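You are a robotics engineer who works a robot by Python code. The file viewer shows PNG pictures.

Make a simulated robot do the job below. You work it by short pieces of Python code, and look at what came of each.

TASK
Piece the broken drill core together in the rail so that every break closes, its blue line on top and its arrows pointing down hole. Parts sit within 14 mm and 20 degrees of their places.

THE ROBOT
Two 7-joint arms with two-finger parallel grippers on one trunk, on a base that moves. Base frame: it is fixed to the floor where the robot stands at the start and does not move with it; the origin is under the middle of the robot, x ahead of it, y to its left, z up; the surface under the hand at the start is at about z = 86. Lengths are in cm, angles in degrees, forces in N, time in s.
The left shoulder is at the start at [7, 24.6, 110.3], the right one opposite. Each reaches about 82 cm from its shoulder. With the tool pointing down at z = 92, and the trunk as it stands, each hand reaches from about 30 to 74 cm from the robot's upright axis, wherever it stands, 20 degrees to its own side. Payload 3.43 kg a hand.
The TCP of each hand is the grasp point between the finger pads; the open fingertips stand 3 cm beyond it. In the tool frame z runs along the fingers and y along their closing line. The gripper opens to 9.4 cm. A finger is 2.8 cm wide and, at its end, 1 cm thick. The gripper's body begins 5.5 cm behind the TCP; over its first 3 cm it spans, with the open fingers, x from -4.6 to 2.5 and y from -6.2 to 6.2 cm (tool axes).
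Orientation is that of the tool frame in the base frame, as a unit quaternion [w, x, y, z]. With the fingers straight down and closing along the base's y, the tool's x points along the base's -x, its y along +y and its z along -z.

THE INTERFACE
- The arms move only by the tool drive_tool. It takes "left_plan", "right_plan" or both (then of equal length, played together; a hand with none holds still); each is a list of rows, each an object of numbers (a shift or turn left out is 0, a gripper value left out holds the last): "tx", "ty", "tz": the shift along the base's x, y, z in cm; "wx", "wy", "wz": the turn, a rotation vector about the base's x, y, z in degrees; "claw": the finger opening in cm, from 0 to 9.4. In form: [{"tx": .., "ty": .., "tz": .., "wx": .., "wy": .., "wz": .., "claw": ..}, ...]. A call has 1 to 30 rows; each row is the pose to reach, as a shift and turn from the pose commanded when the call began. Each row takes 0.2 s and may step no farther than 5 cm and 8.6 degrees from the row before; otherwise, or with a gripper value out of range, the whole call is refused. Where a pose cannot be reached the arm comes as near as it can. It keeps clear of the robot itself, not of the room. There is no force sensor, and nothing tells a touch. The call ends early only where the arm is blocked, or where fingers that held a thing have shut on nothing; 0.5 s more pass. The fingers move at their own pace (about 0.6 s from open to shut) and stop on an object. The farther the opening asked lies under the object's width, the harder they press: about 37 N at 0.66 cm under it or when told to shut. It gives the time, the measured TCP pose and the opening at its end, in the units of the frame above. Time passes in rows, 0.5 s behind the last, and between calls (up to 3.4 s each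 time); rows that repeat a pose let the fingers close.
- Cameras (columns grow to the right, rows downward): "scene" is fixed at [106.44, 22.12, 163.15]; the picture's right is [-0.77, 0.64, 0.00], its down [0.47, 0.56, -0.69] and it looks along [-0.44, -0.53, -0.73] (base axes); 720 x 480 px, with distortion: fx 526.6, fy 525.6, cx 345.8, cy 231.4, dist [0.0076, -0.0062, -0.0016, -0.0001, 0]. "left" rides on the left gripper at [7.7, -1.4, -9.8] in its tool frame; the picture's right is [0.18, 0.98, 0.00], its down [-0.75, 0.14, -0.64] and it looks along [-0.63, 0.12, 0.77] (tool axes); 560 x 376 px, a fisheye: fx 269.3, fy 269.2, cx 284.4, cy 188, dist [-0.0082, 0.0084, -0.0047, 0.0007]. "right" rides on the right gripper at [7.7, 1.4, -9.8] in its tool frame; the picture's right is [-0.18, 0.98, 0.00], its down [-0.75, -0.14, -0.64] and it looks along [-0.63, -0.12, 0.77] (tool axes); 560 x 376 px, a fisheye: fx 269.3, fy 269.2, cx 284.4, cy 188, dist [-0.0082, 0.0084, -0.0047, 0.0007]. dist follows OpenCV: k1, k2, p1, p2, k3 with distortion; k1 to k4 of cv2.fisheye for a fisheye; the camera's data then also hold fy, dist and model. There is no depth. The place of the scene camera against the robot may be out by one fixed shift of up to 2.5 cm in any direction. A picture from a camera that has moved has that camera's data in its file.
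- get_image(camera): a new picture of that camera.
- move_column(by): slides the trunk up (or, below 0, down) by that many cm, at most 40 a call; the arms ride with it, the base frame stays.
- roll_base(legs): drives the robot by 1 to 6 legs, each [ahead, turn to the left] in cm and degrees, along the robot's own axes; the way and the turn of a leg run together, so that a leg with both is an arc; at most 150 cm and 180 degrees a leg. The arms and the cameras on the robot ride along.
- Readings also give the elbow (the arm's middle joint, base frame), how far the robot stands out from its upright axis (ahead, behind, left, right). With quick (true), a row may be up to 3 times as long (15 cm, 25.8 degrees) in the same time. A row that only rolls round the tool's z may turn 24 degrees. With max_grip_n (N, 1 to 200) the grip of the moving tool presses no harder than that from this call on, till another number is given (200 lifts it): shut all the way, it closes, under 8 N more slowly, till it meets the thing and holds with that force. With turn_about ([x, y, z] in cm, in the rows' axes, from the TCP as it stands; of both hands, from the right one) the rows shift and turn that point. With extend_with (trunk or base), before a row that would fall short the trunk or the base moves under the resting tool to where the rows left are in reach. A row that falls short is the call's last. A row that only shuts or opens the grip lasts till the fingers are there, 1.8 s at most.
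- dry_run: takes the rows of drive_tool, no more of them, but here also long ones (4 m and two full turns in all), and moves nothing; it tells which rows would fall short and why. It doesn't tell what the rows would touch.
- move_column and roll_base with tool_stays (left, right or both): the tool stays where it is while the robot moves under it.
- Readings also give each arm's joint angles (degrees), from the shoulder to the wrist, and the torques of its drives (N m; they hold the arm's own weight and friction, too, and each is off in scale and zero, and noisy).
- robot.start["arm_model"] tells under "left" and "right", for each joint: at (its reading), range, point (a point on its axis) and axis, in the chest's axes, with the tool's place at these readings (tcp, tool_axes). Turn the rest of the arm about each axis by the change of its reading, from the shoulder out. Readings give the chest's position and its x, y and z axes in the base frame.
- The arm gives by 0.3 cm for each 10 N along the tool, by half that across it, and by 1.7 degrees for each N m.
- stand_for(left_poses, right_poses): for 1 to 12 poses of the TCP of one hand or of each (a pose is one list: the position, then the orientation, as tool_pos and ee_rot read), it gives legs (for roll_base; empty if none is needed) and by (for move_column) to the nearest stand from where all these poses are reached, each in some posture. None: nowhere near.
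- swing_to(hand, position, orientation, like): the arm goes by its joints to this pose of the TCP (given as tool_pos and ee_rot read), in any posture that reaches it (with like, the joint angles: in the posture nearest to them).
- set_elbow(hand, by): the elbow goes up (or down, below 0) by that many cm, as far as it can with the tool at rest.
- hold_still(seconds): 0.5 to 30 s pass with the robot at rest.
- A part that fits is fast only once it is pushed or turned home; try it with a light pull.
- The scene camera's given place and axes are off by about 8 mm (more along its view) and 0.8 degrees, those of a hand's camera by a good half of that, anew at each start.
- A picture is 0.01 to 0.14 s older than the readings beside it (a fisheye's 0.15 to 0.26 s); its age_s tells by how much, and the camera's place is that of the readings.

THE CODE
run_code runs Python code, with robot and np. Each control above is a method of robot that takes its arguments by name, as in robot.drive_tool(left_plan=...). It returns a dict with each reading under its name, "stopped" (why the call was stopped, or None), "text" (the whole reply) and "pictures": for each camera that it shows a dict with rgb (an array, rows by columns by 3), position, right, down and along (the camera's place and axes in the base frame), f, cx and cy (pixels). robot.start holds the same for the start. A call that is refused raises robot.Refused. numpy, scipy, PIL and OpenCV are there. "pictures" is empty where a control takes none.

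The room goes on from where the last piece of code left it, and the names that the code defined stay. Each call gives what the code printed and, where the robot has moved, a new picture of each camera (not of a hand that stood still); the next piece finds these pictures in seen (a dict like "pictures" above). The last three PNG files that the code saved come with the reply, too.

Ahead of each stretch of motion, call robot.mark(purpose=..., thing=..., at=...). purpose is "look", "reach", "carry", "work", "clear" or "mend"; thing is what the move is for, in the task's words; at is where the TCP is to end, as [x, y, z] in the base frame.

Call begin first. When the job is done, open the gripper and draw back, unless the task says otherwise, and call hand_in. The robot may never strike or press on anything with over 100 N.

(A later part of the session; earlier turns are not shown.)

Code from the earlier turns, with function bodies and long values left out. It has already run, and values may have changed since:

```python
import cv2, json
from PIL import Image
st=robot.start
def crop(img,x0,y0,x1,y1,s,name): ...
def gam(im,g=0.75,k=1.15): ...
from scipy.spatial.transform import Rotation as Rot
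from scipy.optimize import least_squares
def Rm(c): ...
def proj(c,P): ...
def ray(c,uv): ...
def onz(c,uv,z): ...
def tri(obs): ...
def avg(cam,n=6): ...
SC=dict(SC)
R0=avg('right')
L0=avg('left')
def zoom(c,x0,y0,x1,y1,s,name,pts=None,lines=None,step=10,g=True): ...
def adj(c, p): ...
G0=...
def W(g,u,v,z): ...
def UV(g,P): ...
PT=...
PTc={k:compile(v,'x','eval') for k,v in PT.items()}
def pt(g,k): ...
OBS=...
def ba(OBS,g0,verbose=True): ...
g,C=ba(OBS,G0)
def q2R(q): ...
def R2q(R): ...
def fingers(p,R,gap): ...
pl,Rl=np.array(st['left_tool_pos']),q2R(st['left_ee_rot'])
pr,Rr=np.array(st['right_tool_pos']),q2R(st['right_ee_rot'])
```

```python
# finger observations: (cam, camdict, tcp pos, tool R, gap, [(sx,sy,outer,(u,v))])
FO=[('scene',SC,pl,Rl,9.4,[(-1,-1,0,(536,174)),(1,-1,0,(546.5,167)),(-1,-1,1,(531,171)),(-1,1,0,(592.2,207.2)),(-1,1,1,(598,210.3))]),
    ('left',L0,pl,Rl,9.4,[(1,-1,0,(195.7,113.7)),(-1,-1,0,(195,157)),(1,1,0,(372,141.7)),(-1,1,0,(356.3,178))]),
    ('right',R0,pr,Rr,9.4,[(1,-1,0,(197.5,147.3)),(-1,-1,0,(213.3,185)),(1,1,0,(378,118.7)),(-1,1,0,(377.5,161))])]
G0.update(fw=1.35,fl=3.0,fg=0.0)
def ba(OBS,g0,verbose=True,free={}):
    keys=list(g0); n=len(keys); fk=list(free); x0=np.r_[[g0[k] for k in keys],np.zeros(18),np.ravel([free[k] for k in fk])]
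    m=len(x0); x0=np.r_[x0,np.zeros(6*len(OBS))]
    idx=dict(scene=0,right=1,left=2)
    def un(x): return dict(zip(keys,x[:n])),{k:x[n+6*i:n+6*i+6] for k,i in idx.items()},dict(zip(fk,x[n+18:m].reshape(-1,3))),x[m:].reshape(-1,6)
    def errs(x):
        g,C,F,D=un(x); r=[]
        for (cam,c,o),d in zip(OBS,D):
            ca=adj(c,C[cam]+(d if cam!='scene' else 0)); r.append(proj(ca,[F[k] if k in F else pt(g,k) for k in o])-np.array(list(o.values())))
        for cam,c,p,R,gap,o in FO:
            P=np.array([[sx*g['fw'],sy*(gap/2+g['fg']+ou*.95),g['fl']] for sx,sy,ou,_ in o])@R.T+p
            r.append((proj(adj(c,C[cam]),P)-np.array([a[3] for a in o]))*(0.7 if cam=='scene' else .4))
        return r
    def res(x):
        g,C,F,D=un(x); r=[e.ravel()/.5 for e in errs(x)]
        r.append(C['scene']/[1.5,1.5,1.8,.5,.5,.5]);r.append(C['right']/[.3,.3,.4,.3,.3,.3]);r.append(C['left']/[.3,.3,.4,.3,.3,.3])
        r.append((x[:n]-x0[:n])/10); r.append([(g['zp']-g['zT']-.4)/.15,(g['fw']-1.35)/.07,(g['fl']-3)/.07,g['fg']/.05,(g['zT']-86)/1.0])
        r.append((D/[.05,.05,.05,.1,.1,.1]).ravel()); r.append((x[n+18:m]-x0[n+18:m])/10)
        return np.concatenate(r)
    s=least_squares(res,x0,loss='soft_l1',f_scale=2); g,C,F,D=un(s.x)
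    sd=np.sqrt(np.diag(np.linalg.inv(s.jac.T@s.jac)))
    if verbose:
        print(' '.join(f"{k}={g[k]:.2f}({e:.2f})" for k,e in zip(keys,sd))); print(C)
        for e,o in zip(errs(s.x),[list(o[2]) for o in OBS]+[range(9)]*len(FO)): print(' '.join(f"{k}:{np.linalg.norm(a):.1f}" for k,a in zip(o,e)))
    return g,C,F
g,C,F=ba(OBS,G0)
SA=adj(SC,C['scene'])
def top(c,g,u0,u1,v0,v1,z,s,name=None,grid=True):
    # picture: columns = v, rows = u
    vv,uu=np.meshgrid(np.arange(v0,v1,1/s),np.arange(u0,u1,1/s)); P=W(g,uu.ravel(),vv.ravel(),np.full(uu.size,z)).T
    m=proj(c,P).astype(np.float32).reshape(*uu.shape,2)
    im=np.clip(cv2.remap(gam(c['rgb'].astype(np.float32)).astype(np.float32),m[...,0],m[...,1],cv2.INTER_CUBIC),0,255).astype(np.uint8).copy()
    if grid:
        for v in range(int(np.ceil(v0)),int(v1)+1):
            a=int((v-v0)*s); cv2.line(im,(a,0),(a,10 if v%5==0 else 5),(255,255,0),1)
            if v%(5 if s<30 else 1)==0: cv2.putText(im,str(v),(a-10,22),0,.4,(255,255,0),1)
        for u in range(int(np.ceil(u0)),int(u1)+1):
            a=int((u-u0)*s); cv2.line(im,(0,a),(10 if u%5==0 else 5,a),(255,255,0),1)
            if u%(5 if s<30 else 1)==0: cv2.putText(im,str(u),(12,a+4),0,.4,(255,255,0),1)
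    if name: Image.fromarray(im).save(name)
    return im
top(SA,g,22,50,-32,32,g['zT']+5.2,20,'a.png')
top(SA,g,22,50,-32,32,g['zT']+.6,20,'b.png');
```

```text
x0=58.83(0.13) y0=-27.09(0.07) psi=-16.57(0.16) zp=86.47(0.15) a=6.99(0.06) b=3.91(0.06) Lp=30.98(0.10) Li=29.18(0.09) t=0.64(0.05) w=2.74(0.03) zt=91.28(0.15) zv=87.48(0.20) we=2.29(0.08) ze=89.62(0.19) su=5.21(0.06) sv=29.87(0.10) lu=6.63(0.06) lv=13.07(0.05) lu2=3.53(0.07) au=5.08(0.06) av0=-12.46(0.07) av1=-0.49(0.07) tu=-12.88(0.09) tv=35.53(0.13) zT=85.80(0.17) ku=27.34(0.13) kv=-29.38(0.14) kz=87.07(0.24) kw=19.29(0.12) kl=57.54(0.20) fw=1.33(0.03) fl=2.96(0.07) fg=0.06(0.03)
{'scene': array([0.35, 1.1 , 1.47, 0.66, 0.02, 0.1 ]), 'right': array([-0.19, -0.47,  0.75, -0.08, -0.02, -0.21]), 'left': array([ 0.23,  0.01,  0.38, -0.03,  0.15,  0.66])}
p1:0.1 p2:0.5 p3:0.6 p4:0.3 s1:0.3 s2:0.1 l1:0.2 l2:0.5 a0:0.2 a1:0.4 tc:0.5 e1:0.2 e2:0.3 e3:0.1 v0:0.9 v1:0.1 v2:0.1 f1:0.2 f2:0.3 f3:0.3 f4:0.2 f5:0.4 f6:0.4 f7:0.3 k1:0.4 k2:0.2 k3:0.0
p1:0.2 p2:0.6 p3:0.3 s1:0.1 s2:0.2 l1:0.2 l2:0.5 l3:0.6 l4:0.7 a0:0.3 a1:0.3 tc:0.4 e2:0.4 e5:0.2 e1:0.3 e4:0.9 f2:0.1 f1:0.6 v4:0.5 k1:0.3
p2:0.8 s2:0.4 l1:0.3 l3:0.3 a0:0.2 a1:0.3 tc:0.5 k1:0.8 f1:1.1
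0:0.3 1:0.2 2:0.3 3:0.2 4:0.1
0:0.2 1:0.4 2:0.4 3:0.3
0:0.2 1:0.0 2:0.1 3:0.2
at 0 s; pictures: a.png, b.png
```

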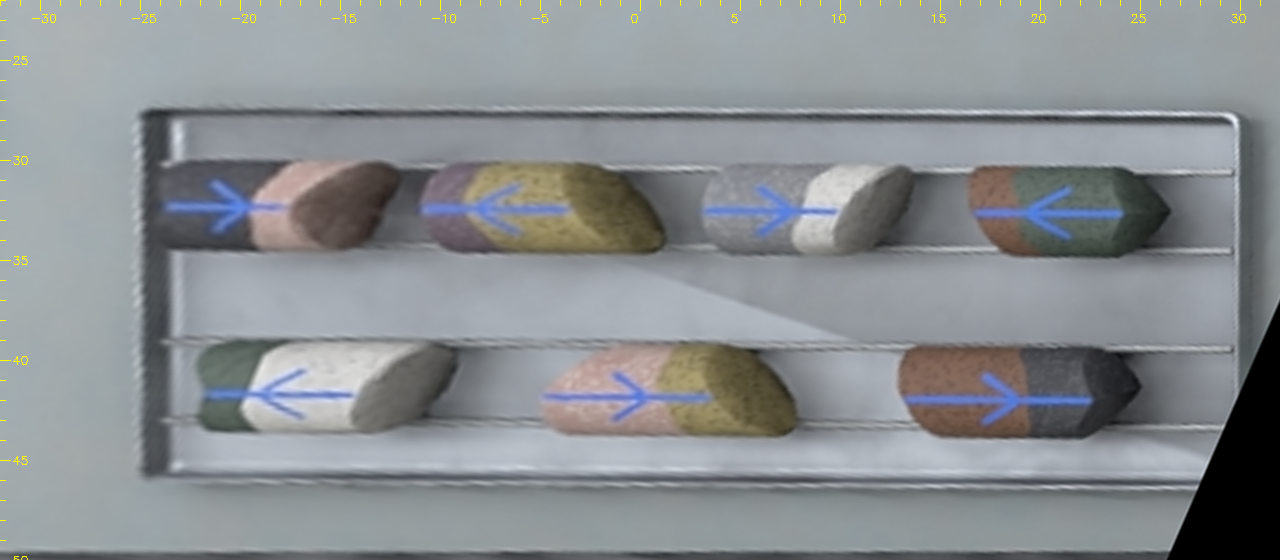

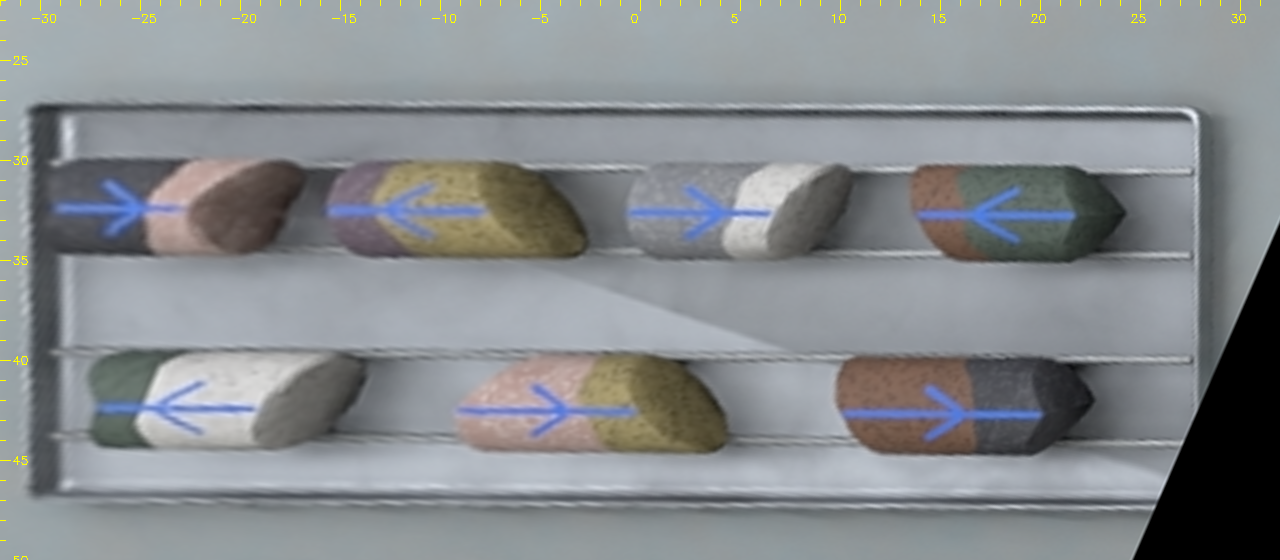

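```python
RA=adj(R0,C['right']);LA=adj(L0,C['left'])
zoom(R0,0,0,560,140,3,'a.png',step=20)
print('legs',UV(g,onz(RA,[[190,25],[398,49],[43,46]],0)),UV(g,onz(LA,[[286,56]],0)))
print('robot',UV(g,[[0,0,0]]))
print('base outline',onz(SA,[[530,289],[562,290],[641,343],[648,368],[623,404],[555,405],[500,320]],28))
def Rdown(yaw): return Rot.from_euler('z',yaw,degrees=True).as_matrix()@np.diag([-1,1,-1.])
psi=g['psi']
def pose(u,v,z,yaw): return [float(a) for a in W(g,u,v,z)]+R2q(Rdown(psi+yaw))
zz=91
PC=dict(B=(32.4,-20.8),C=(32.5,-7.2),E=(32.6,6.6),G=(32.7,20.4),A=(41.7,-18.1),D=(41.8,-.6),F=(41.9,18))
for name,kw in dict(
  R=dict(right_poses=[pose(*PC[k],zz,90) for k in 'AFD']+[pose(0,v,93,90) for v in(-22,0,26)]),
  L=dict(left_poses=[pose(*PC[k],zz,90) for k in 'AFD']+[pose(0,v,93,90) for v in(-22,0,26)]),
  LR=dict(left_poses=[pose(*PC[k],zz,90) for k in 'FG']+[pose(0,v,93,90) for v in(0,26)],right_poses=[pose(*PC[k],zz,90) for k in 'AD']+[pose(0,v,93,90) for v in(-22,0,19)])).items():
    try: print(name,robot.stand_for(**kw)['text'])
    except Exception as e: print(name,e)
```

```text
legs [[  -7.06  -67.13    0.  ]
 [  -7.07   31.      0.  ]
 [  -7.39 -165.75    0.  ]] [[-7.69 29.26  0.  ]]
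robot [[-64.11   9.19   0.  ]]
base outline [[ -5.49 -19.36  28.  ]
 [-12.91 -12.57  28.  ]
 [-13.67  13.62  28.  ]
 [ -7.5   19.08  28.  ]
 [  7.76  20.23  28.  ]
 [ 21.86   8.71  28.  ]
 [ 11.28 -18.01  28.  ]]
R legs: None
by: None
L legs: None
by: None
LR legs: None
by: None
at 0 s; pictures: scene, a.png
```

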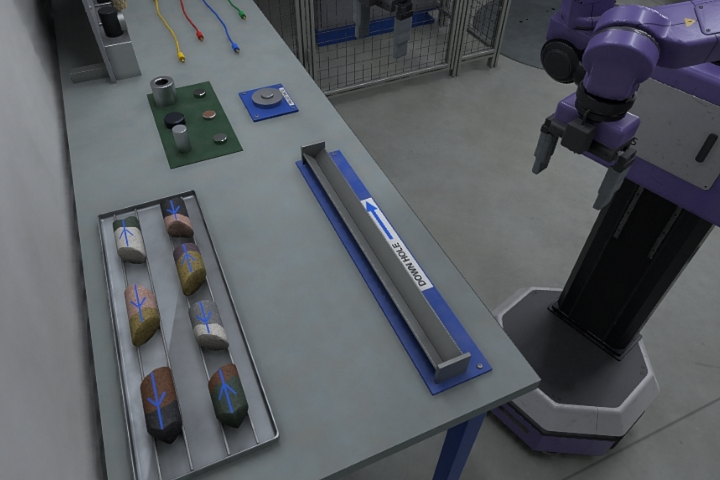

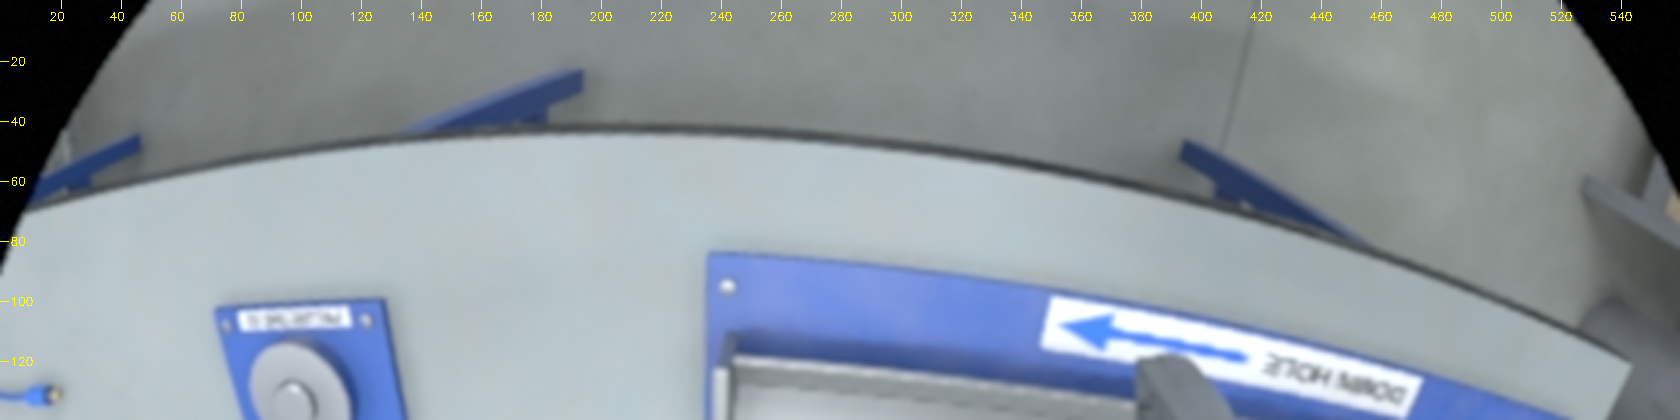

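```python
AM=st['arm_model']
def rv(a,t):
    K=np.array([[0,-a[2],a[1]],[a[2],0,-a[0]],[-a[1],a[0],0]]);return np.eye(3)+np.sin(t)*K+(1-np.cos(t))*K@K
def fk(h,q):
    m=AM[h];R=np.eye(3);t=np.zeros(3);P=[];Ax=[]
    for i in range(7):
        a=np.array(m['axis'][i]);a=a/np.linalg.norm(a);p=np.array(m['point'][i])
        P.append(R@p+t);Ax.append(R@a)
        Ri=rv(a,np.radians(q[i]-m['at'][i]));t=R@(p-Ri@p)+t;R=R@Ri
    return R@np.array(m['tcp'])+t,R@np.array(m['tool_axes']).T,np.array(P),np.array(Ax)
for h in AM:
    p,R,P,Ax=fk(h,AM[h]['at']);print(np.linalg.norm(P[3]-P[1]),np.linalg.norm(P[5]-P[3]),np.linalg.norm(p-P[5]))
    for e in (2,10,20,40,90,130,144):
        q=list(AM[h]['at']);q[3]=e;P=fk(h,q)[2];print(e,round(np.linalg.norm(P[5]-P[1]),1),end='; ')
    print()
for name,kw in dict(
  RA=dict(right_poses=[pose(*PC['A'],zz,90)]),
  RA2=dict(right_poses=[pose(*PC['A'],zz,90),pose(0,0,93,90)]),
  RA3=dict(right_poses=[pose(*PC['A'],zz,90),pose(0,19,93,90)]),
  LF=dict(left_poses=[pose(*PC['F'],zz,90)]),
  LF2=dict(left_poses=[pose(*PC['F'],zz,90),pose(0,2,93,-90)]),
  LR=dict(left_poses=[pose(*PC['F'],zz,90)],right_poses=[pose(*PC['A'],zz,90)]),
  LE=dict(left_poses=[pose(*PC['E'],zz,90),pose(0,26,93,-90)]),
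  ).items():
    try: print(name,robot.stand_for(**kw)['text'])
    except Exception as e: print(name,e)
```

```text
29.109635861686762 33.576798537085104 19.000005263157167
2 62.5; 10 62.7; 20 62.5; 40 60.7; 90 48.4; 130 32.0; 144 25.3; 
29.107758415927528 33.57862713095936 19.00001315789018
2 62.5; 10 62.7; 20 62.5; 40 60.7; 90 48.4; 130 32.0; 144 25.3; 
RA legs: [[0.0, -31.0], [43.73, 0.0], [0.0, 31.0]]
by: 0.0
RA2 legs: [[0.0, -38.7], [48.02, 0.0], [0.0, 38.7]]
by: 0.0
RA3 legs: [[0.0, -38.7], [48.02, 0.0], [0.0, 38.7]]
by: 0.0
LF legs: [[0.0, -33.7], [54.08, 0.0], [0.0, 18.7]]
by: 0.0
LF2 legs: [[0.0, -31.0], [43.73, 0.0], [0.0, 16.0]]
by: 0.0
LR legs: [[0.0, -33.7], [54.08, 0.0], [0.0, 18.7]]
by: 0.0
LE legs: [[0.0, -50.2], [58.58, 0.0], [0.0, 50.2]]
by: 0.0
at 0 s; pictures: scene
```

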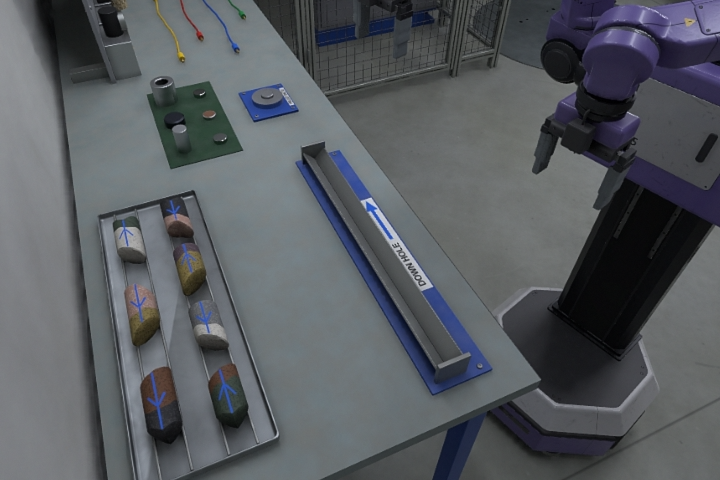

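```python
def ony(c,uv,y):
    v=ray(c,uv); return c['position']+v*((y-c['position'][1])/v[:,1])[:,None]
for z in (15,20,25,30): print(z,onz(SA,[[548,308],[620,357],[530,289],[562,290],[641,343],[648,368],[623,404],[555,405]],z)[:,:2].ravel())
for z in (75,80,85,90,95): print(z,onz(SA,[[583,153],[719,225],[708,190],[645,150]],z)[:,:2].ravel())
for z in (5,10,15): print(z,onz(SA,[[660,390],[624,436],[553,433],[495,403]],z)[:,:2].ravel())
zoom(SC,560,0,720,260,4,'a.png',step=20)
```

```text
15 [-14.27 -14.54 -15.53  11.16 -16.36 -23.41 -24.51 -15.95 -25.34  12.79 -18.57  18.77  -1.82  20.04  13.65   7.39]
20 [-10.16 -13.29 -11.38  11.54 -12.18 -21.86 -20.05 -14.65 -20.85  13.11 -14.31  18.89   1.87  20.12  16.81   7.9 ]
25 [ -6.05 -12.03  -7.22  11.92  -8.   -20.3  -15.58 -13.35 -16.36  13.43 -10.06  19.01   5.55  20.19  19.97   8.4 ]
30 [ -1.94 -10.78  -3.07  12.29  -3.82 -18.74 -11.12 -12.04 -11.87  13.75  -5.8   19.12   9.24  20.26  23.12   8.91]
75 [-14.82 -23.43 -14.75  12.02 -25.08   4.81 -28.57 -13.45]
80 [ -7.82 -20.79  -7.75  12.61 -17.49   5.82 -20.77 -11.39]
85 [ -0.82 -18.15  -0.76  13.19  -9.89   6.83 -12.98  -9.33]
90 [  6.18 -15.51   6.24  13.78  -2.3    7.83  -5.18  -7.26]
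95 [ 13.18 -12.86  13.23  14.37   5.29   8.84   2.62  -5.2 ]
5 [-22.57  24.99  -0.03  25.47  15.43  11.23  21.15  -6.13]
10 [-18.46  24.9    3.36  25.37  18.33  11.58  23.87  -5.22]
15 [-14.34  24.81   6.76  25.26  21.23  11.93  26.58  -4.32]
at 0 s; pictures: a.png
```

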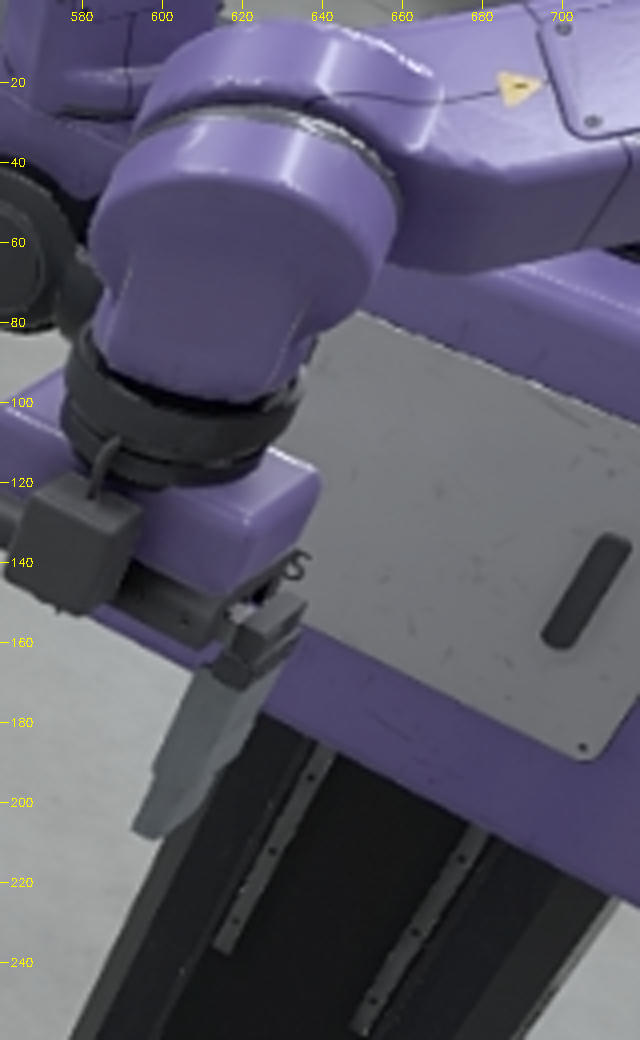

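```python
from scipy.optimize import minimize
DV=dict(E=25.8,A=18.5,G=10.7,F=2.0,B=-5.9,D=-13.4,C=-21.6)
def sh(s,h):
    a=np.radians(s[2]);y=24.6 if h=='left' else -24.6
    return np.array([s[0]+7*np.cos(a)-y*np.sin(a),s[1]+7*np.sin(a)+y*np.cos(a)])
def arc(s,d,t):
    a=np.radians(s[2]);b=np.radians(t);k=d*np.sinc(b/2/np.pi)
    return np.array([s[0]+k*np.cos(a+b/2),s[1]+k*np.sin(a+b/2),s[2]+t])
GR=[[('E','right'),('A','right'),('G','left')],[('F','left'),('B','right')],[('D','left'),('C','left')]]
def stands(x):
    s1=np.array(x[:3]);s2=arc(s1,0,x[3]);s3=arc(s2,0,x[4]);return s1,s2,s3
def marg(x,pr=False):
    m=[]
    for s,gr in zip(stands(x),GR):
        for k,h in gr:
            a=np.linalg.norm(sh(s,h)-PC[k]);b=np.linalg.norm(sh(s,h)-[0,DV[k]]);m+=[62.7-a,(b-25.3)/1.5]
            if pr:print(k,h,s,round(a,1),round(b,1))
    return np.array(m)
for cl in (30,31.5,33):
    r=minimize(lambda x:-x[5],[-29,4,8,-20,-14,0],constraints=[dict(type='ineq',fun=lambda x:marg(x)-x[5]),dict(type='ineq',fun=lambda x:np.hypot(x[0]+9.5,x[1]-28)-cl)],method='SLSQP')
    print(cl,r.x);marg(r.x,True)
zoom(L0,240,30,350,170,6,'a.png');zoom(SC,420,370,680,480,4,'b.png',step=20)
print(UV(g,onz(LA,[[282,56],[292,58],[286,55]],0)),onz(LA,[[452,112],[450,175]],0))
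```

```text
30 [-28.58   4.85   9.56 -21.53 -14.     3.41]
E right [-28.58   4.85   9.56] 56.0 47.4
A right [-28.58   4.85   9.56] 59.3 40.7
G left [-28.58   4.85   9.56] 59.3 32.4
F left [-28.58   4.85 -11.97] 59.3 30.4
B right [-28.58   4.85 -11.97] 59.2 30.6
D left [-28.58   4.85 -25.97] 58.7 39.0
C left [-28.58   4.85 -25.97] 53.9 46.9
31.5 [-29.18   3.4    9.86 -21.54 -14.     2.91]
E right [-29.18   3.4    9.86] 57.1 48.9
A right [-29.18   3.4    9.86] 59.8 42.2
G left [-29.18   3.4    9.86] 59.8 32.1
F left [-29.18   3.4  -11.68] 59.8 29.7
B right [-29.18   3.4  -11.68] 59.7 31.7
D left [-29.18   3.4  -25.68] 58.8 38.0
C left [-29.18   3.4  -25.68] 53.7 45.8
33 [-29.73   1.92  10.15 -21.54 -14.     2.43]
E right [-29.73   1.92  10.15] 58.1 50.4
A right [-29.73   1.92  10.15] 60.3 43.7
G left [-29.73   1.92  10.15] 60.3 31.9
F left [-29.73   1.92 -11.39] 60.3 28.9
B right [-29.73   1.92 -11.39] 60.2 32.9
D left [-29.73   1.92 -25.39] 58.8 36.9
C left [-29.73   1.92 -25.39] 53.5 44.6
[[-6.89 27.66  0.  ]
 [-8.07 32.08  0.  ]
 [-8.12 29.04  0.  ]] [[ 65.36  98.06   0.  ]
 [105.93 121.48  -0.  ]]
at 0 s; pictures: a.png, b.png
```

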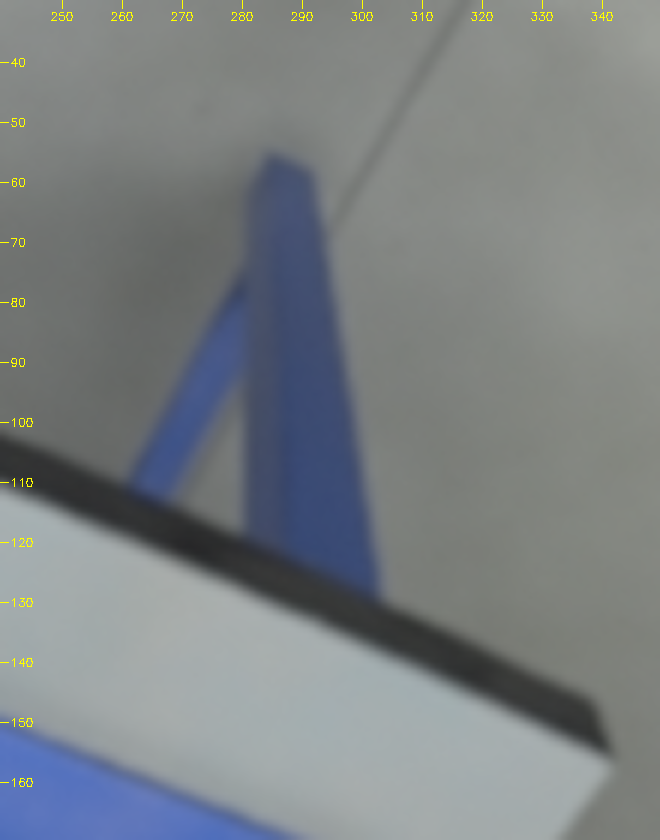

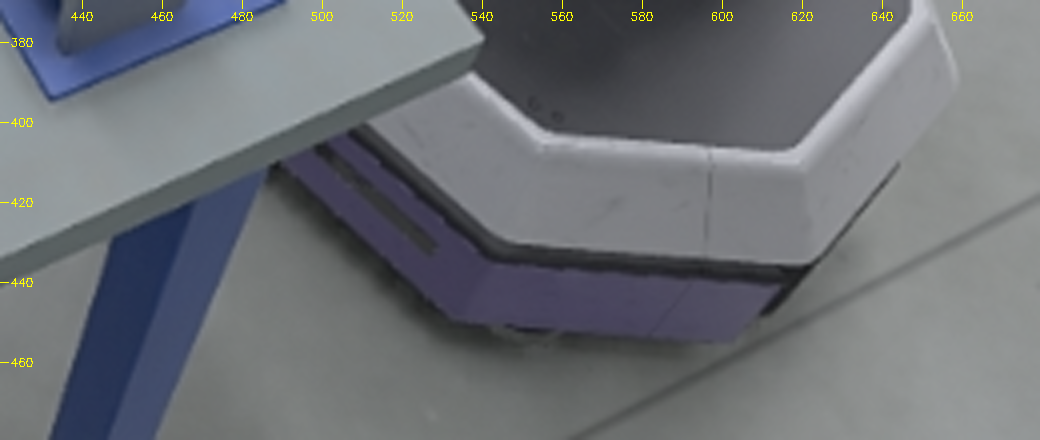

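```python
def virt(s,u,v,z,phi):
    a=np.radians(s[2]);d=np.array([u-s[0],v-s[1]])
    return np.array([d@[np.cos(a),np.sin(a)],d@[-np.sin(a),np.cos(a)],z]),phi-s[2]
def vrows(s,p0,wps):
    out=[]
    for w in wps:
        p,y=virt(s,*w);d=p-p0;out.append(dict(tx=float(d[0]),ty=float(d[1]),tz=float(d[2]),wz=float(y)))
    return out
s1=(-29,3.8,9.8);s2=(-29,3.8,-11.8);s3=(-29,3.8,-26)
def job(k,a,b,via=None):
    u,v=PC[k];m=(a+b)/2
    return [(u,v,97,a),(u,v,90.5,a),(u,v,98,a),(u/2,(v+DV[k])/2,99,m),(0,DV[k]-.7,99,b),(0,DV[k],93,b),(0,DV[k],99,b)]
def test(s,h,wps,park):
    o='left' if h=='right' else 'right';P=dict(left=pl,right=pr)
    kw={h+'_plan':vrows(s,P[h],wps)};d=np.array(park)-P[o]
    kw[o+'_plan']=[dict(tx=float(d[0]),ty=float(d[1]),tz=float(d[2]))]*len(wps)
    try: print(robot.dry_run(**kw)['text'])
    except Exception as e: print('ref',e)
for a in(90,-90):
    print('E',a);test(s1,'right',job('E',a,-a),[40,46,112.6])
    print('A',a);test(s1,'right',job('A',a,a),[40,46,112.6])
    print('G',a);test(s1,'left',job('G',a,a),pr)
    print('F',a);test(s2,'left',job('F',a,-a),pr)
    print('B',a);test(s2,'right',job('B',a,-a),[40,46,112.6])
    print('D',a);test(s3,'left',job('D',a,-a),pr)
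    print('C',a);test(s3,'left',job('C',a,a),pr)
```

```text
E 90
right hand would fall short: row 5, 6, 7 (row 5: the arm would meet the robot's body; short by 5.6 cm and 27.0 degrees; another posture of the arm reaches the last pose; with extend_with the robot looks for a place from which the rows are in reach)
A 90
every row is in reach
G 90
every row is in reach
F 90
every row is in reach
B 90
every row is in reach
D 90
every row is in reach
C 90
left hand would fall short: row 5, 6, 7 (row 5: the arm would meet the robot's body; short by 9.9 cm and 0.0 degrees; another posture of the arm reaches the last pose; with extend_with the robot looks for a place from which the rows are in reach)
E -90
every row is in reach
A -90
right hand would fall short: row 4, 6, 7 (row 4: the arm would meet the robot's body; short by 17.2 cm and 0.0 degrees; another posture of the arm reaches the last pose; with extend_with the robot looks for a place from which the rows are in reach)
G -90
every row is in reach
F -90
left hand would fall short: row 5, 7 (row 5: joint 1, 7 at its end (1 is at the shoulder); short by 0.3 cm and 1.0 degrees; another posture of the arm reaches the last pose; with extend_with the robot looks for a place from which the rows are in reach)
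B -90
every row is in reach
D -90
left hand would fall short: row 5, 7 (row 5: joint 1, 7 at its end (1 is at the shoulder); short by 0.5 cm and 2.0 degrees; another posture of the arm reaches the last pose; with extend_with the robot looks for a place from which the rows are in reach)
C -90
every row is in reach
at 0 s; pictures: scene
```

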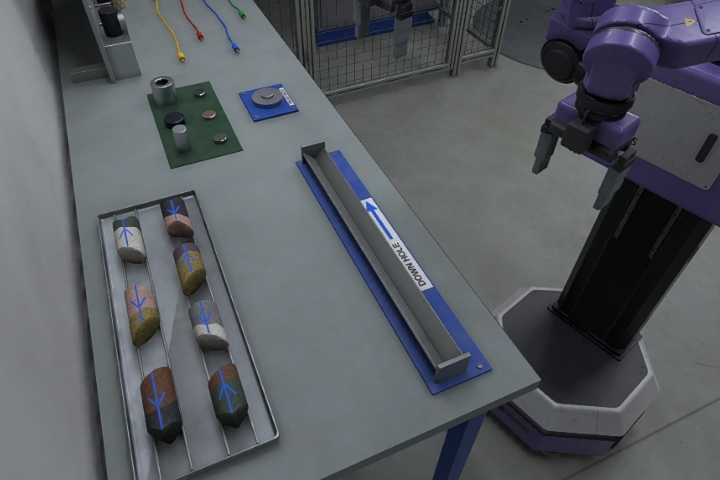

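```python
test(s1,'right',job('E',-90,90)+job('A',90,90)+[(12,-28,102,90)],[36,44,108])
test(s1,'left',[(4,50,106,90)]+job('G',90,90),pr)
test(s3,'left',job('D',-90,-270),pr)
test(s3,'left',job('D',-90,-270)+job('C',-270,-270),pr)
s0=np.r_[UV(g,[[0,0,0]])[0,:2],-psi]
def endof(x): return arc(arc(s0,x[0],x[1]),x[2],x[3])
r=least_squares(lambda x:np.r_[endof(x)-s1,.01*(x[0]-x[2])],[18,-40,18,33]);LEG=r.x;print(LEG,endof(LEG))
path=[arc(s0,LEG[0]*t,LEG[1]*t) for t in np.linspace(0,1,6)];path+=[arc(path[-1],LEG[2]*t,LEG[3]*t) for t in np.linspace(0,1,6)]
for s in path:
    a=np.radians(s[2]);M=np.array([[np.cos(a),-np.sin(a)],[np.sin(a),np.cos(a)]])
    print(s,round(np.hypot(s[0]+8.3,s[1]-28.3),1),s[:2]+M@pr[:2],s[:2]+M@pl[:2])
```

```text
every row is in reach
every row is in reach
every row is in reach
every row is in reach
[ 18.21 -47.19  18.21  40.42] [-29.    3.8   9.8]
[-64.11   9.19  16.57] 59.0 [-12.75 -23.82] [-22.92  19.38]
[-60.55   9.93   7.13] 55.4 [-15.29 -31.05] [-18.25  13.23]
[-56.92  10.09  -2.3 ] 51.9 [-18.99 -37.77] [-14.64   6.41]
[-53.31   9.64 -11.74] 48.7 [-23.74 -43.78] [-12.21  -0.92]
[-49.82   8.61 -21.18] 45.9 [-29.41 -48.94] [-11.01  -8.55]
[-46.54   7.02 -30.62] 43.8 [-35.85 -53.09] [-11.07 -16.27]
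[-46.54   7.02 -30.62] 43.8 [-35.85 -53.09] [-11.07 -16.27]
[-43.29   5.39 -22.53] 41.8 [-24.25 -52.62] [ -4.89 -12.68]
[-39.84   4.24 -14.45] 39.7 [-12.83 -50.52] [ 0.72 -8.26]
[-36.26   3.58  -6.37] 37.3 [ -1.82 -46.84] [ 5.65 -3.09]
[-32.62   3.43   1.72] 34.8 [  8.57 -41.64] [9.81 2.73]
[-29.    3.8   9.8] 32.1 [ 18.12 -35.04] [13.11  9.06]
at 0 s; pictures: scene
```

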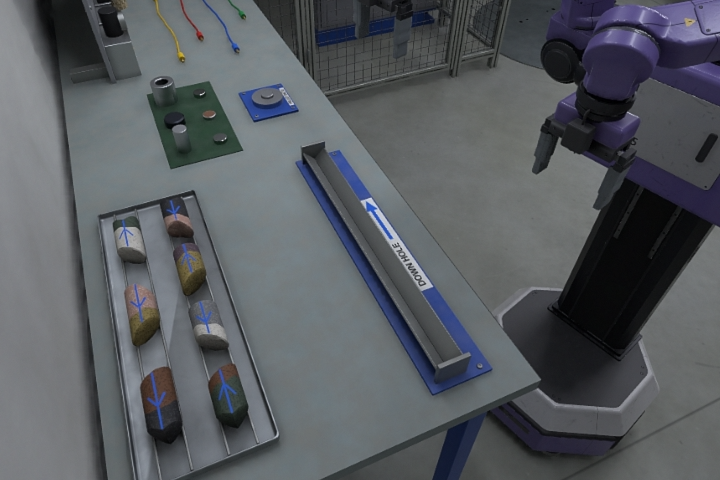

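```python
r=least_squares(lambda x:arc(arc(arc(s0,7,x[0]),x[1],0),7,x[2])-s1,[-28,22,21]);x=r.x;print(x)
robot.mark(purpose='reach',thing='drill core pieces in the tray',at=[float(a) for a in W(g,18.1,-35,117.2)])
last=robot.roll_base(legs=[[7,float(x[0])],[float(x[1]),0],[7,float(x[2])]])
print(last['text'])
def stand(r):
    ax=np.array(r['chest axes']);return np.r_[UV(g,[r['chest position']])[0],np.degrees(np.arctan2(ax[0][1],ax[0][0]))-g['psi']]
print(stand(last))
```

```text
[-30.55  21.9   23.78]
t: 5.3
left_tool_pos: [74.31, -22.16, 112.58]
left_ee_rot: [0.0, 0.058, 0.998, 0.0]
left_finger_gap: 9.39
left_joint angles: [161.9, -4.1, 42.0, 88.1, 17.4, -90.5, 70.4]
left_joint torques: [15.54, 5.22, 1.43, -10.43, 0.03, 0.04, 0.03]
left_elbow: [52.7, 2.82, 137.2]
right_tool_pos: [66.66, -65.89, 117.18]
right_ee_rot: [0.0, 0.058, 0.998, -0.001]
right_finger_gap: 9.4
right_joint angles: [169.6, -4.2, -40.9, 93.9, 39.7, -97.3, -12.0]
right_joint torques: [12.12, -3.58, -0.68, -8.29, -0.08, -0.04, 0.02]
right_elbow: [43.77, -41.29, 138.33]
trunk travel left (down, up): [-68.3, 15.7]
robot x, y, heading: [32.35, -15.0, -6.5]
stands out: [48.0, 27.2, 30.9, 52.5]
chest position: [32.44, -15.3, 110.4]
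chest axes: [[0.9932, -0.1167, -0.0004], [0.1167, 0.9932, 0.0], [0.0004, -0.0001, 1.0]]
[-28.66   3.78 110.4    9.87]
at 5 s; pictures: scene, right, left
```

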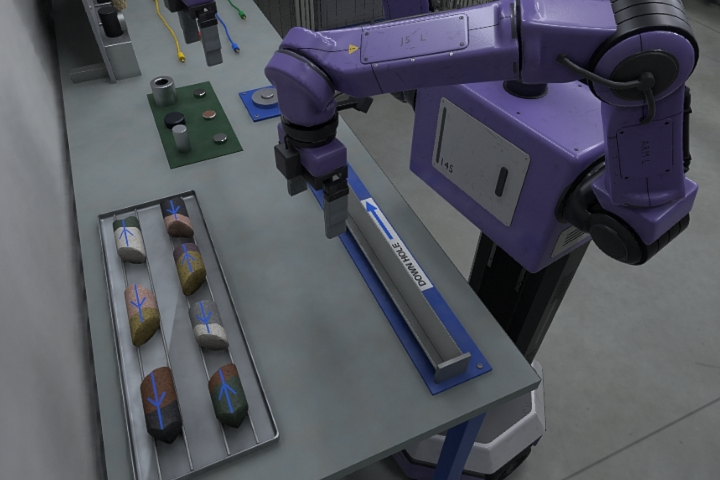

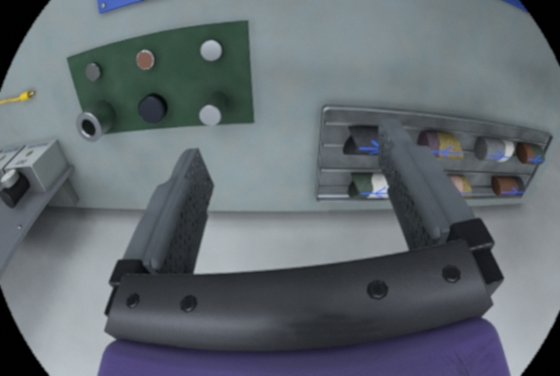

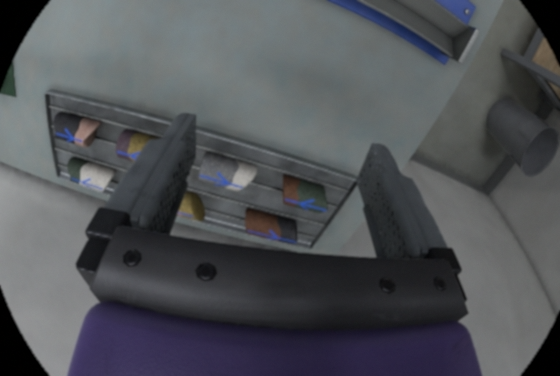

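```python
R1=avg('right');L1=avg('left');S1=avg('scene');r1=last
print('wall foot',UV(g,onz(adj(L1,C['left']),[[420,165],[488,195]],8)),'table back',UV(g,onz(adj(R1,C['right']),[[250,210],[100,208]],85.8)))
ks=['k1','k2','k3','k4','p2','p4','s2','f1','f2','f3','f4','f7']
P=[pt(g,k) for k in ks]
zoom(L1,35,80,365,260,4,'a.png',pts=proj(adj(L1,C['left']),P))
zoom(R1,305,95,560,215,5,'b.png',pts=proj(adj(R1,C['right']),P))
zoom(L1,400,0,500,80,8,'c.png',pts=proj(adj(L1,C['left']),P))
```

```text
wall foot [[ 53.95 107.06   8.  ]
 [ 52.81 180.99   8.  ]] table back [[ 50.85 -42.9   85.8 ]
 [ 51.15 -82.49  85.8 ]]
at 5 s; pictures: a.png, b.png, c.png
```

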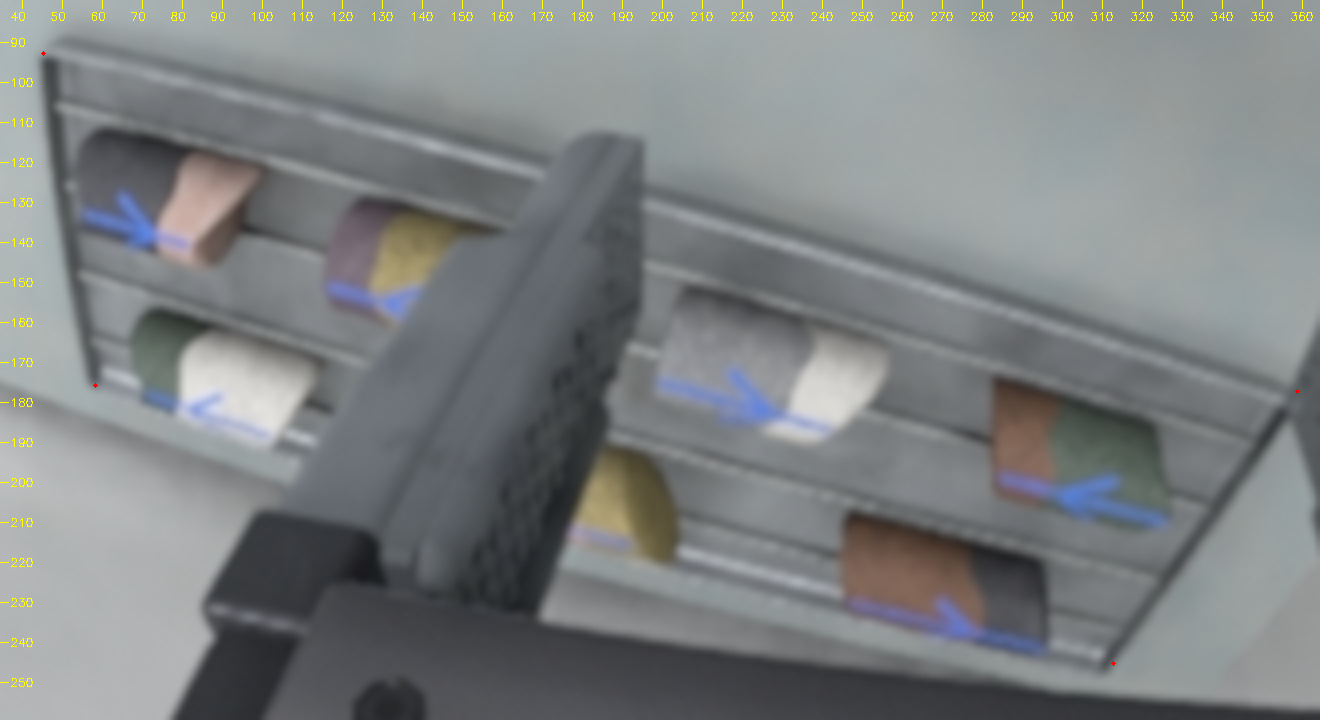

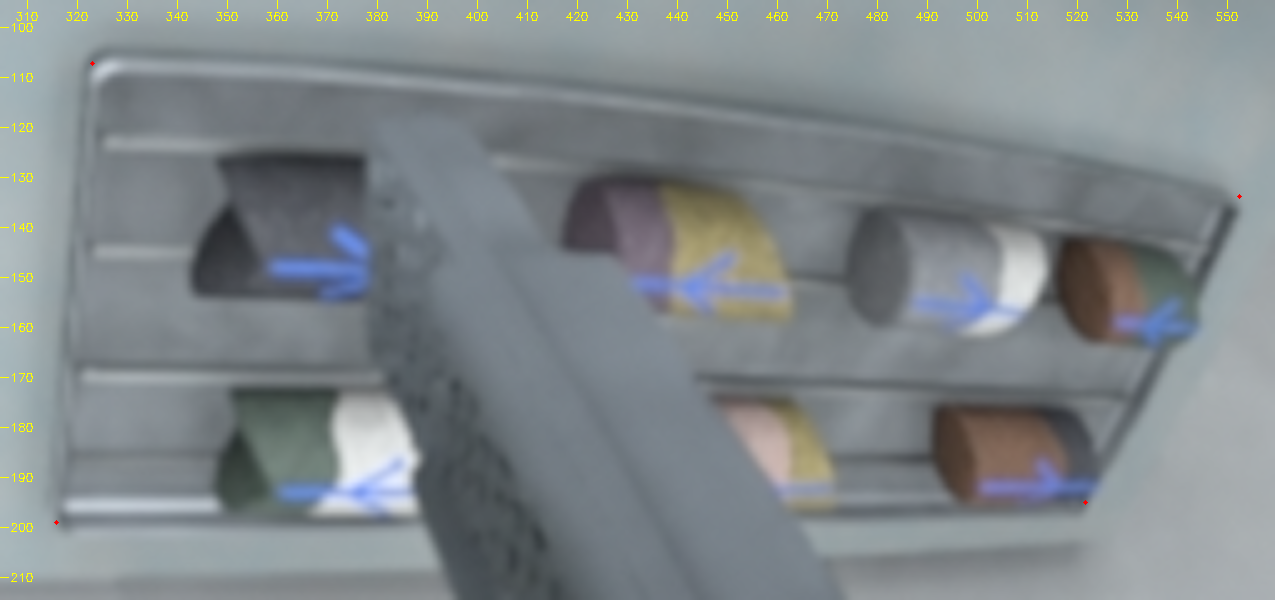

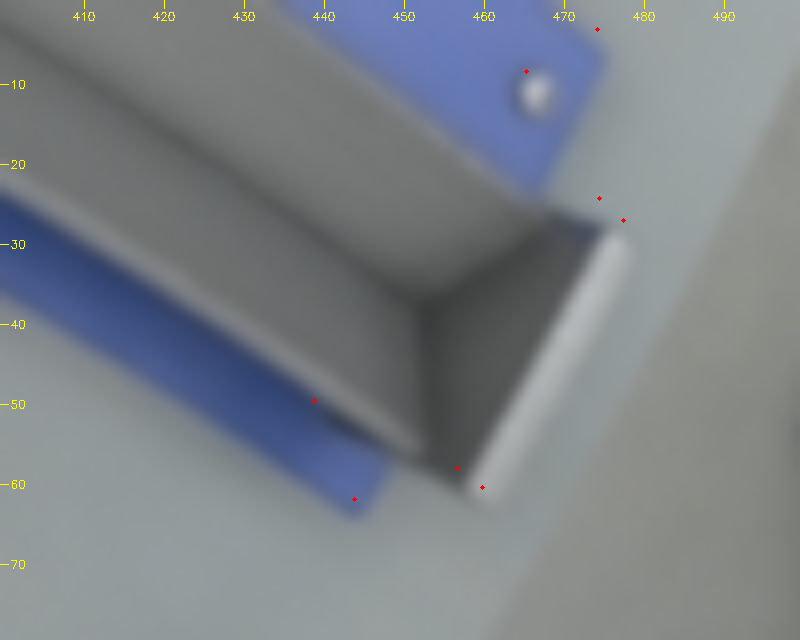

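```python
OBS[0][2].update(B0=(170.4,199.6),B1=(175.6,219.2),A0=(122.8,219.6),A1=(127.4,245.6),C0=(182.9,243.4),C1=(191.3,272.3),D0=(134.6,283.6),D1=(141.6,321.6),E0=(199.9,301.1),E1=(208.6,332.4),F0=(151.3,372.3),F1=(161.8,429.1),G0=(219.1,368.9),G1=(232.1,412.6))
OBS.append(('left',L1,dict(B0=(55.5,133),B1=(81.5,140.7),C0=(116.5,151.3),A0=(70.5,178.7),A1=(102,188.3),E0=(199,175.5),E1=(243,187.3),G0=(284.3,199.2),G1=(326.3,210.5),F0=(247,230.3),F1=(295.7,242),D1=(192.5,216),k1=(46,93),k2=(58.7,176),k3=(358,180),k4=(312,247.3),p2=(475.7,6.2),s2=(466.4,11),p4=(444,64.7),f2=(475.5,27.5),f4=(479,30),f1=(457.5,61),f3=(460.7,63.3),v4=(452.3,37.3),v3=(453,54.8),v5=(467.3,26.3))))
OBS.append(('right',R1,dict(B0=(358.5,148),C1=(461.5,153),E0=(487.5,155.3),E1=(508.7,157.3),G0=(527.5,159),G1=(544,160.3),A0=(360,193),F0=(500.5,192),F1=(523.5,191.7),D1=(470.5,192.5),k1=(323.3,107),k2=(317,199.5),k3=(552.7,134.3),k4=(522,196))))
FREE={k:onz(SA,[OBS[0][2][k]],91)[0] for k in OBS[0][2] if k[0].isupper()}
g1,C,F=ba(OBS,g,free=FREE)
for k in 'EAGFBDC':
    a,b=UV(g1,[F[k+'0'],F[k+'1']]);print(k,a,b,round(b[1]-a[1],2),(a+b)/2)
SA=adj(SC,C['scene'])
ls=[proj(SA,l) for h in('left','right') for l in fingers(np.array(r1[h+'_tool_pos']),q2R(r1[h+'_ee_rot']),9.4)]
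zoom(S1,270,150,370,250,8,'a.png',lines=ls);zoom(S1,160,0,240,80,8,'b.png',lines=ls)
```

```text
x0=58.94(0.07) y0=-27.08(0.05) psi=-16.59(0.12) zp=86.49(0.12) a=6.97(0.05) b=3.97(0.05) Lp=31.01(0.06) Li=29.21(0.05) t=0.65(0.04) w=2.75(0.02) zt=91.33(0.12) zv=87.56(0.15) we=2.34(0.05) ze=89.68(0.14) su=5.21(0.05) sv=29.89(0.06) lu=6.61(0.05) lv=13.09(0.05) lu2=3.50(0.07) au=5.07(0.05) av0=-12.47(0.07) av1=-0.50(0.07) tu=-12.91(0.08) tv=35.56(0.09) zT=85.78(0.15) ku=27.40(0.07) kv=-29.33(0.09) kz=87.18(0.16) kw=19.32(0.08) kl=57.49(0.12) fw=1.33(0.03) fl=2.96(0.07) fg=0.07(0.03)
{'scene': array([ 0.32,  0.97,  1.22,  0.58, -0.02,  0.17]), 'right': array([-0.19, -0.49,  0.74, -0.23, -0.02, -0.24]), 'left': array([ 0.22, -0.  ,  0.39, -0.04,  0.2 ,  0.43])}
p1:0.1 p2:0.4 p3:0.5 p4:0.4 s1:0.3 s2:0.1 l1:0.2 l2:0.5 a0:0.2 a1:0.4 tc:0.5 e1:0.3 e2:0.3 e3:0.1 v0:0.8 v1:0.1 v2:0.3 f1:0.1 f2:0.3 f3:0.3 f4:0.1 f5:0.3 f6:0.4 f7:0.3 k1:0.5 k2:0.5 k3:0.3 B0:0.2 B1:0.0 A0:0.6 A1:0.0 C0:0.3 C1:0.1 D0:0.0 D1:0.3 E0:0.3 E1:0.7 F0:0.1 F1:0.1 G0:0.1 G1:0.1
p1:0.2 p2:0.6 p3:0.3 s1:0.1 s2:0.2 l1:0.2 l2:0.5 l3:0.6 l4:0.7 a0:0.3 a1:0.4 tc:0.4 e2:0.4 e5:0.3 e1:0.4 e4:1.0 f2:0.1 f1:0.6 v4:0.4 k1:0.5
p2:1.2 s2:0.2 l1:0.4 l3:0.2 a0:0.3 a1:0.3 tc:0.7 k1:0.9 f1:0.9
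B0:0.4 B1:0.0 C0:0.2 A0:0.6 A1:0.0 E0:0.2 E1:1.0 G0:0.2 G1:0.4 F0:0.1 F1:0.1 D1:0.4 k1:0.3 k2:0.2 k3:0.9 k4:0.3 p2:0.4 s2:0.2 p4:0.5 f2:0.5 f4:0.3 f1:0.3 f3:0.2 v4:0.8 v3:0.5 v5:1.0
B0:0.3 C1:0.1 E0:0.2 E1:0.5 G0:0.1 G1:0.5 A0:0.1 F0:0.1 F1:0.2 D1:0.4 k1:1.0 k2:0.8 k3:0.2 k4:0.7
0:0.3 1:0.2 2:0.3 3:0.3 4:0.0
0:0.0 1:0.5 2:0.3 3:0.5
0:0.2 1:0.1 2:0.1 3:0.1
E [32.56  3.02 90.94] [32.62  9.78 90.92] 6.76 [32.59  6.4  90.93]
A [ 41.76 -22.06  90.95] [ 41.85 -14.81  90.77] 7.25 [ 41.8  -18.43  90.86]
G [32.69 16.62 90.89] [32.72 23.99 90.8 ] 7.38 [32.71 20.3  90.84]
F [42.07 13.05 90.77] [42.18 22.39 90.7 ] 9.34 [42.13 17.72 90.73]
B [ 32.31 -23.95  91.02] [ 32.47 -18.19  90.77] 5.77 [ 32.39 -21.07  90.9 ]
D [41.88 -4.93 91.07] [42.01  3.18 90.78] 8.11 [41.94 -0.87 90.93]
C [ 32.45 -11.07  90.93] [32.53 -3.76 90.86] 7.31 [32.49 -7.41 90.9 ]
at 5 s; pictures: a.png, b.png
```

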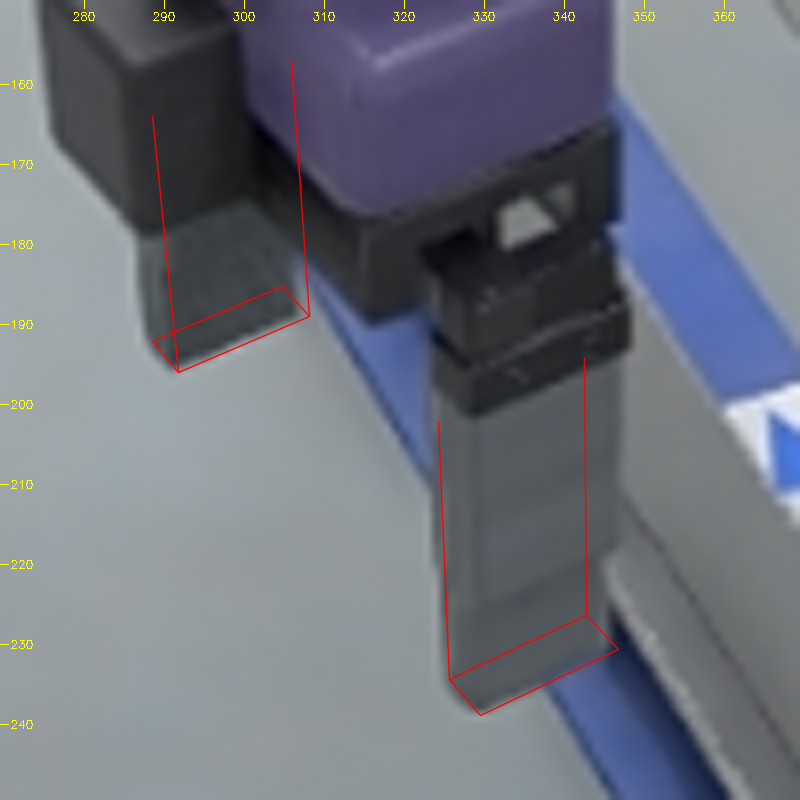

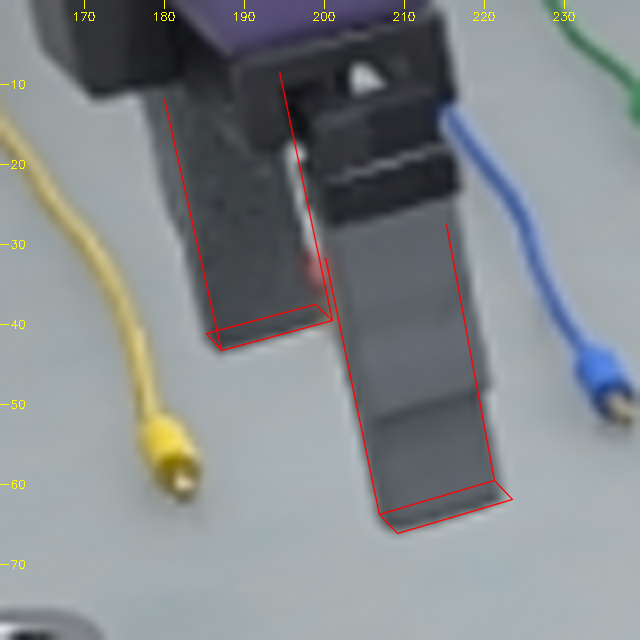

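```python
g=g1;psi=g['psi']
from scipy.interpolate import PchipInterpolator
def meas(r,h):
    R=q2R(r[h+'_ee_rot']);return np.r_[UV(g,[r[h+'_tool_pos']])[0],np.degrees(np.arctan2(-R[1,0],-R[0,0]))-psi]
CMD={h:np.r_[meas(last,h),9.4] for h in('left','right')}
def ease(n): t=np.arange(1,n+1)/n; a=min(.3,2.5/n); v=1/(1-a); return np.where(t<a,v*t*t/(2*a),np.where(t>1-a,1-v*(1-t)**2/(2*a),v*(t-a/2)))
def curve(h,wps,n=None,vs=3.6,ws=8.4):
    # wps: (u,v,z,phi,claw[,slow]) in the rail's frame; smooth, no overshoot
    P=np.array([CMD[h]]+[w[:5] for w in wps],float);sl=np.array([w[5] if len(w)>5 else 1 for w in wps])
    d=np.diff(P,axis=0);T=np.r_[0,np.cumsum(np.maximum(np.maximum(np.linalg.norm(d[:,:3],axis=1)/vs*sl,abs(d[:,3])/ws),.3))]
    f=PchipInterpolator(T,P);t=np.linspace(0,T[-1],600);Q=f(t);e=np.diff(Q,axis=0)
    k=sl[np.clip(np.searchsorted(T,t[1:])-1,0,len(sl)-1)]
    S=np.r_[0,np.cumsum(np.maximum(np.maximum(np.linalg.norm(e[:,:3],axis=1)/vs*k,abs(e[:,3])/ws),.3*np.diff(t)))]
    n=n or int(np.ceil(S[-1]+2.5))
    return f(np.interp(ease(n)*S[-1],S,t))
def rows(h,Q):
    c=CMD[h];p0=W(g,*c[:3]);o=[]
    for q in Q:
        d=W(g,*q[:3])-p0;o.append(dict(tx=float(d[0]),ty=float(d[1]),tz=float(d[2]),wz=float(q[3]-c[3]),claw=float(np.clip(q[4],0,9.4))))
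    return o
def show(r):
    print('t',r['t'],'stopped',r['stopped'],'stand',stand(r))
    for h in('left','right'):
        print(h,meas(r,h),'cmd',CMD[h],'gap',r[h+'_finger_gap'],'tilt',np.degrees(q2R(r[h+'_ee_rot'])[:2,2]),'q',r[h+'_joint angles'],'tq',r[h+'_joint torques'],'elbow',UV(g,[r[h+'_elbow']])[0])
def go(check=True,**Q):
    global last
    kw={h+'_plan':rows(h,q) for h,q in Q.items()}
    if check:
        t=robot.dry_run(**kw)['text']
        if 'every row is in reach' not in t: raise RuntimeError(t)
    last=robot.drive_tool(**kw)
    for h,q in Q.items(): CMD[h]=np.array(q[-1],float)
    show(last)
    if last['stopped']: raise RuntimeError(last['text'])
    return last
def mark(p,t,u,v,z): robot.mark(purpose=p,thing=t,at=[float(a) for a in W(g,u,v,z)])
print(CMD)
qr=curve('right',[(30,-1,103,-72,7.6),(32.6,6.45,96,-90.4,7.2)])
ql=curve('left',[(0,56,105,90,7.2)],n=len(qr))
print(len(qr))
mark('reach','grey and white core piece',32.6,6.45,90.75)
go(right=qr,left=ql)
R2=avg('right');r2=last
```

```text
{'left': array([ 13.33,   9.11, 112.58,   9.93,   9.4 ]), 'right': array([ 18.48, -34.99, 117.18,   9.93,   9.4 ])}
17
t 9.2 stopped None stand [-28.83   3.64 110.25   9.9 ]
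left [  0.1   56.06 104.98  89.91] cmd [  0.   56.  105.   90.    7.2] gap 7.31 tilt [-0.02 -0.16] q [144.7, 95.6, 61.3, 112.1, -17.6, -155.3, 165.8] tq [8.98, -8.64, 6.51, -0.93, 0.03, 0.01, 0.06] elbow [-30.04  57.94 109.4 ]
right [ 32.46   6.17  95.97 -90.5 ] cmd [ 32.6    6.45  96.   -90.4    7.2 ] gap 7.4 tilt [-0.07  0.09] q [129.9, -13.5, 10.6, 62.8, 22.4, -77.6, 139.1] tq [24.13, 2.85, 0.4, -7.58, -0.11, 0.08, -0.04] elbow [  4.03  -8.34 126.09]
at 9 s; pictures: scene, right, left
```

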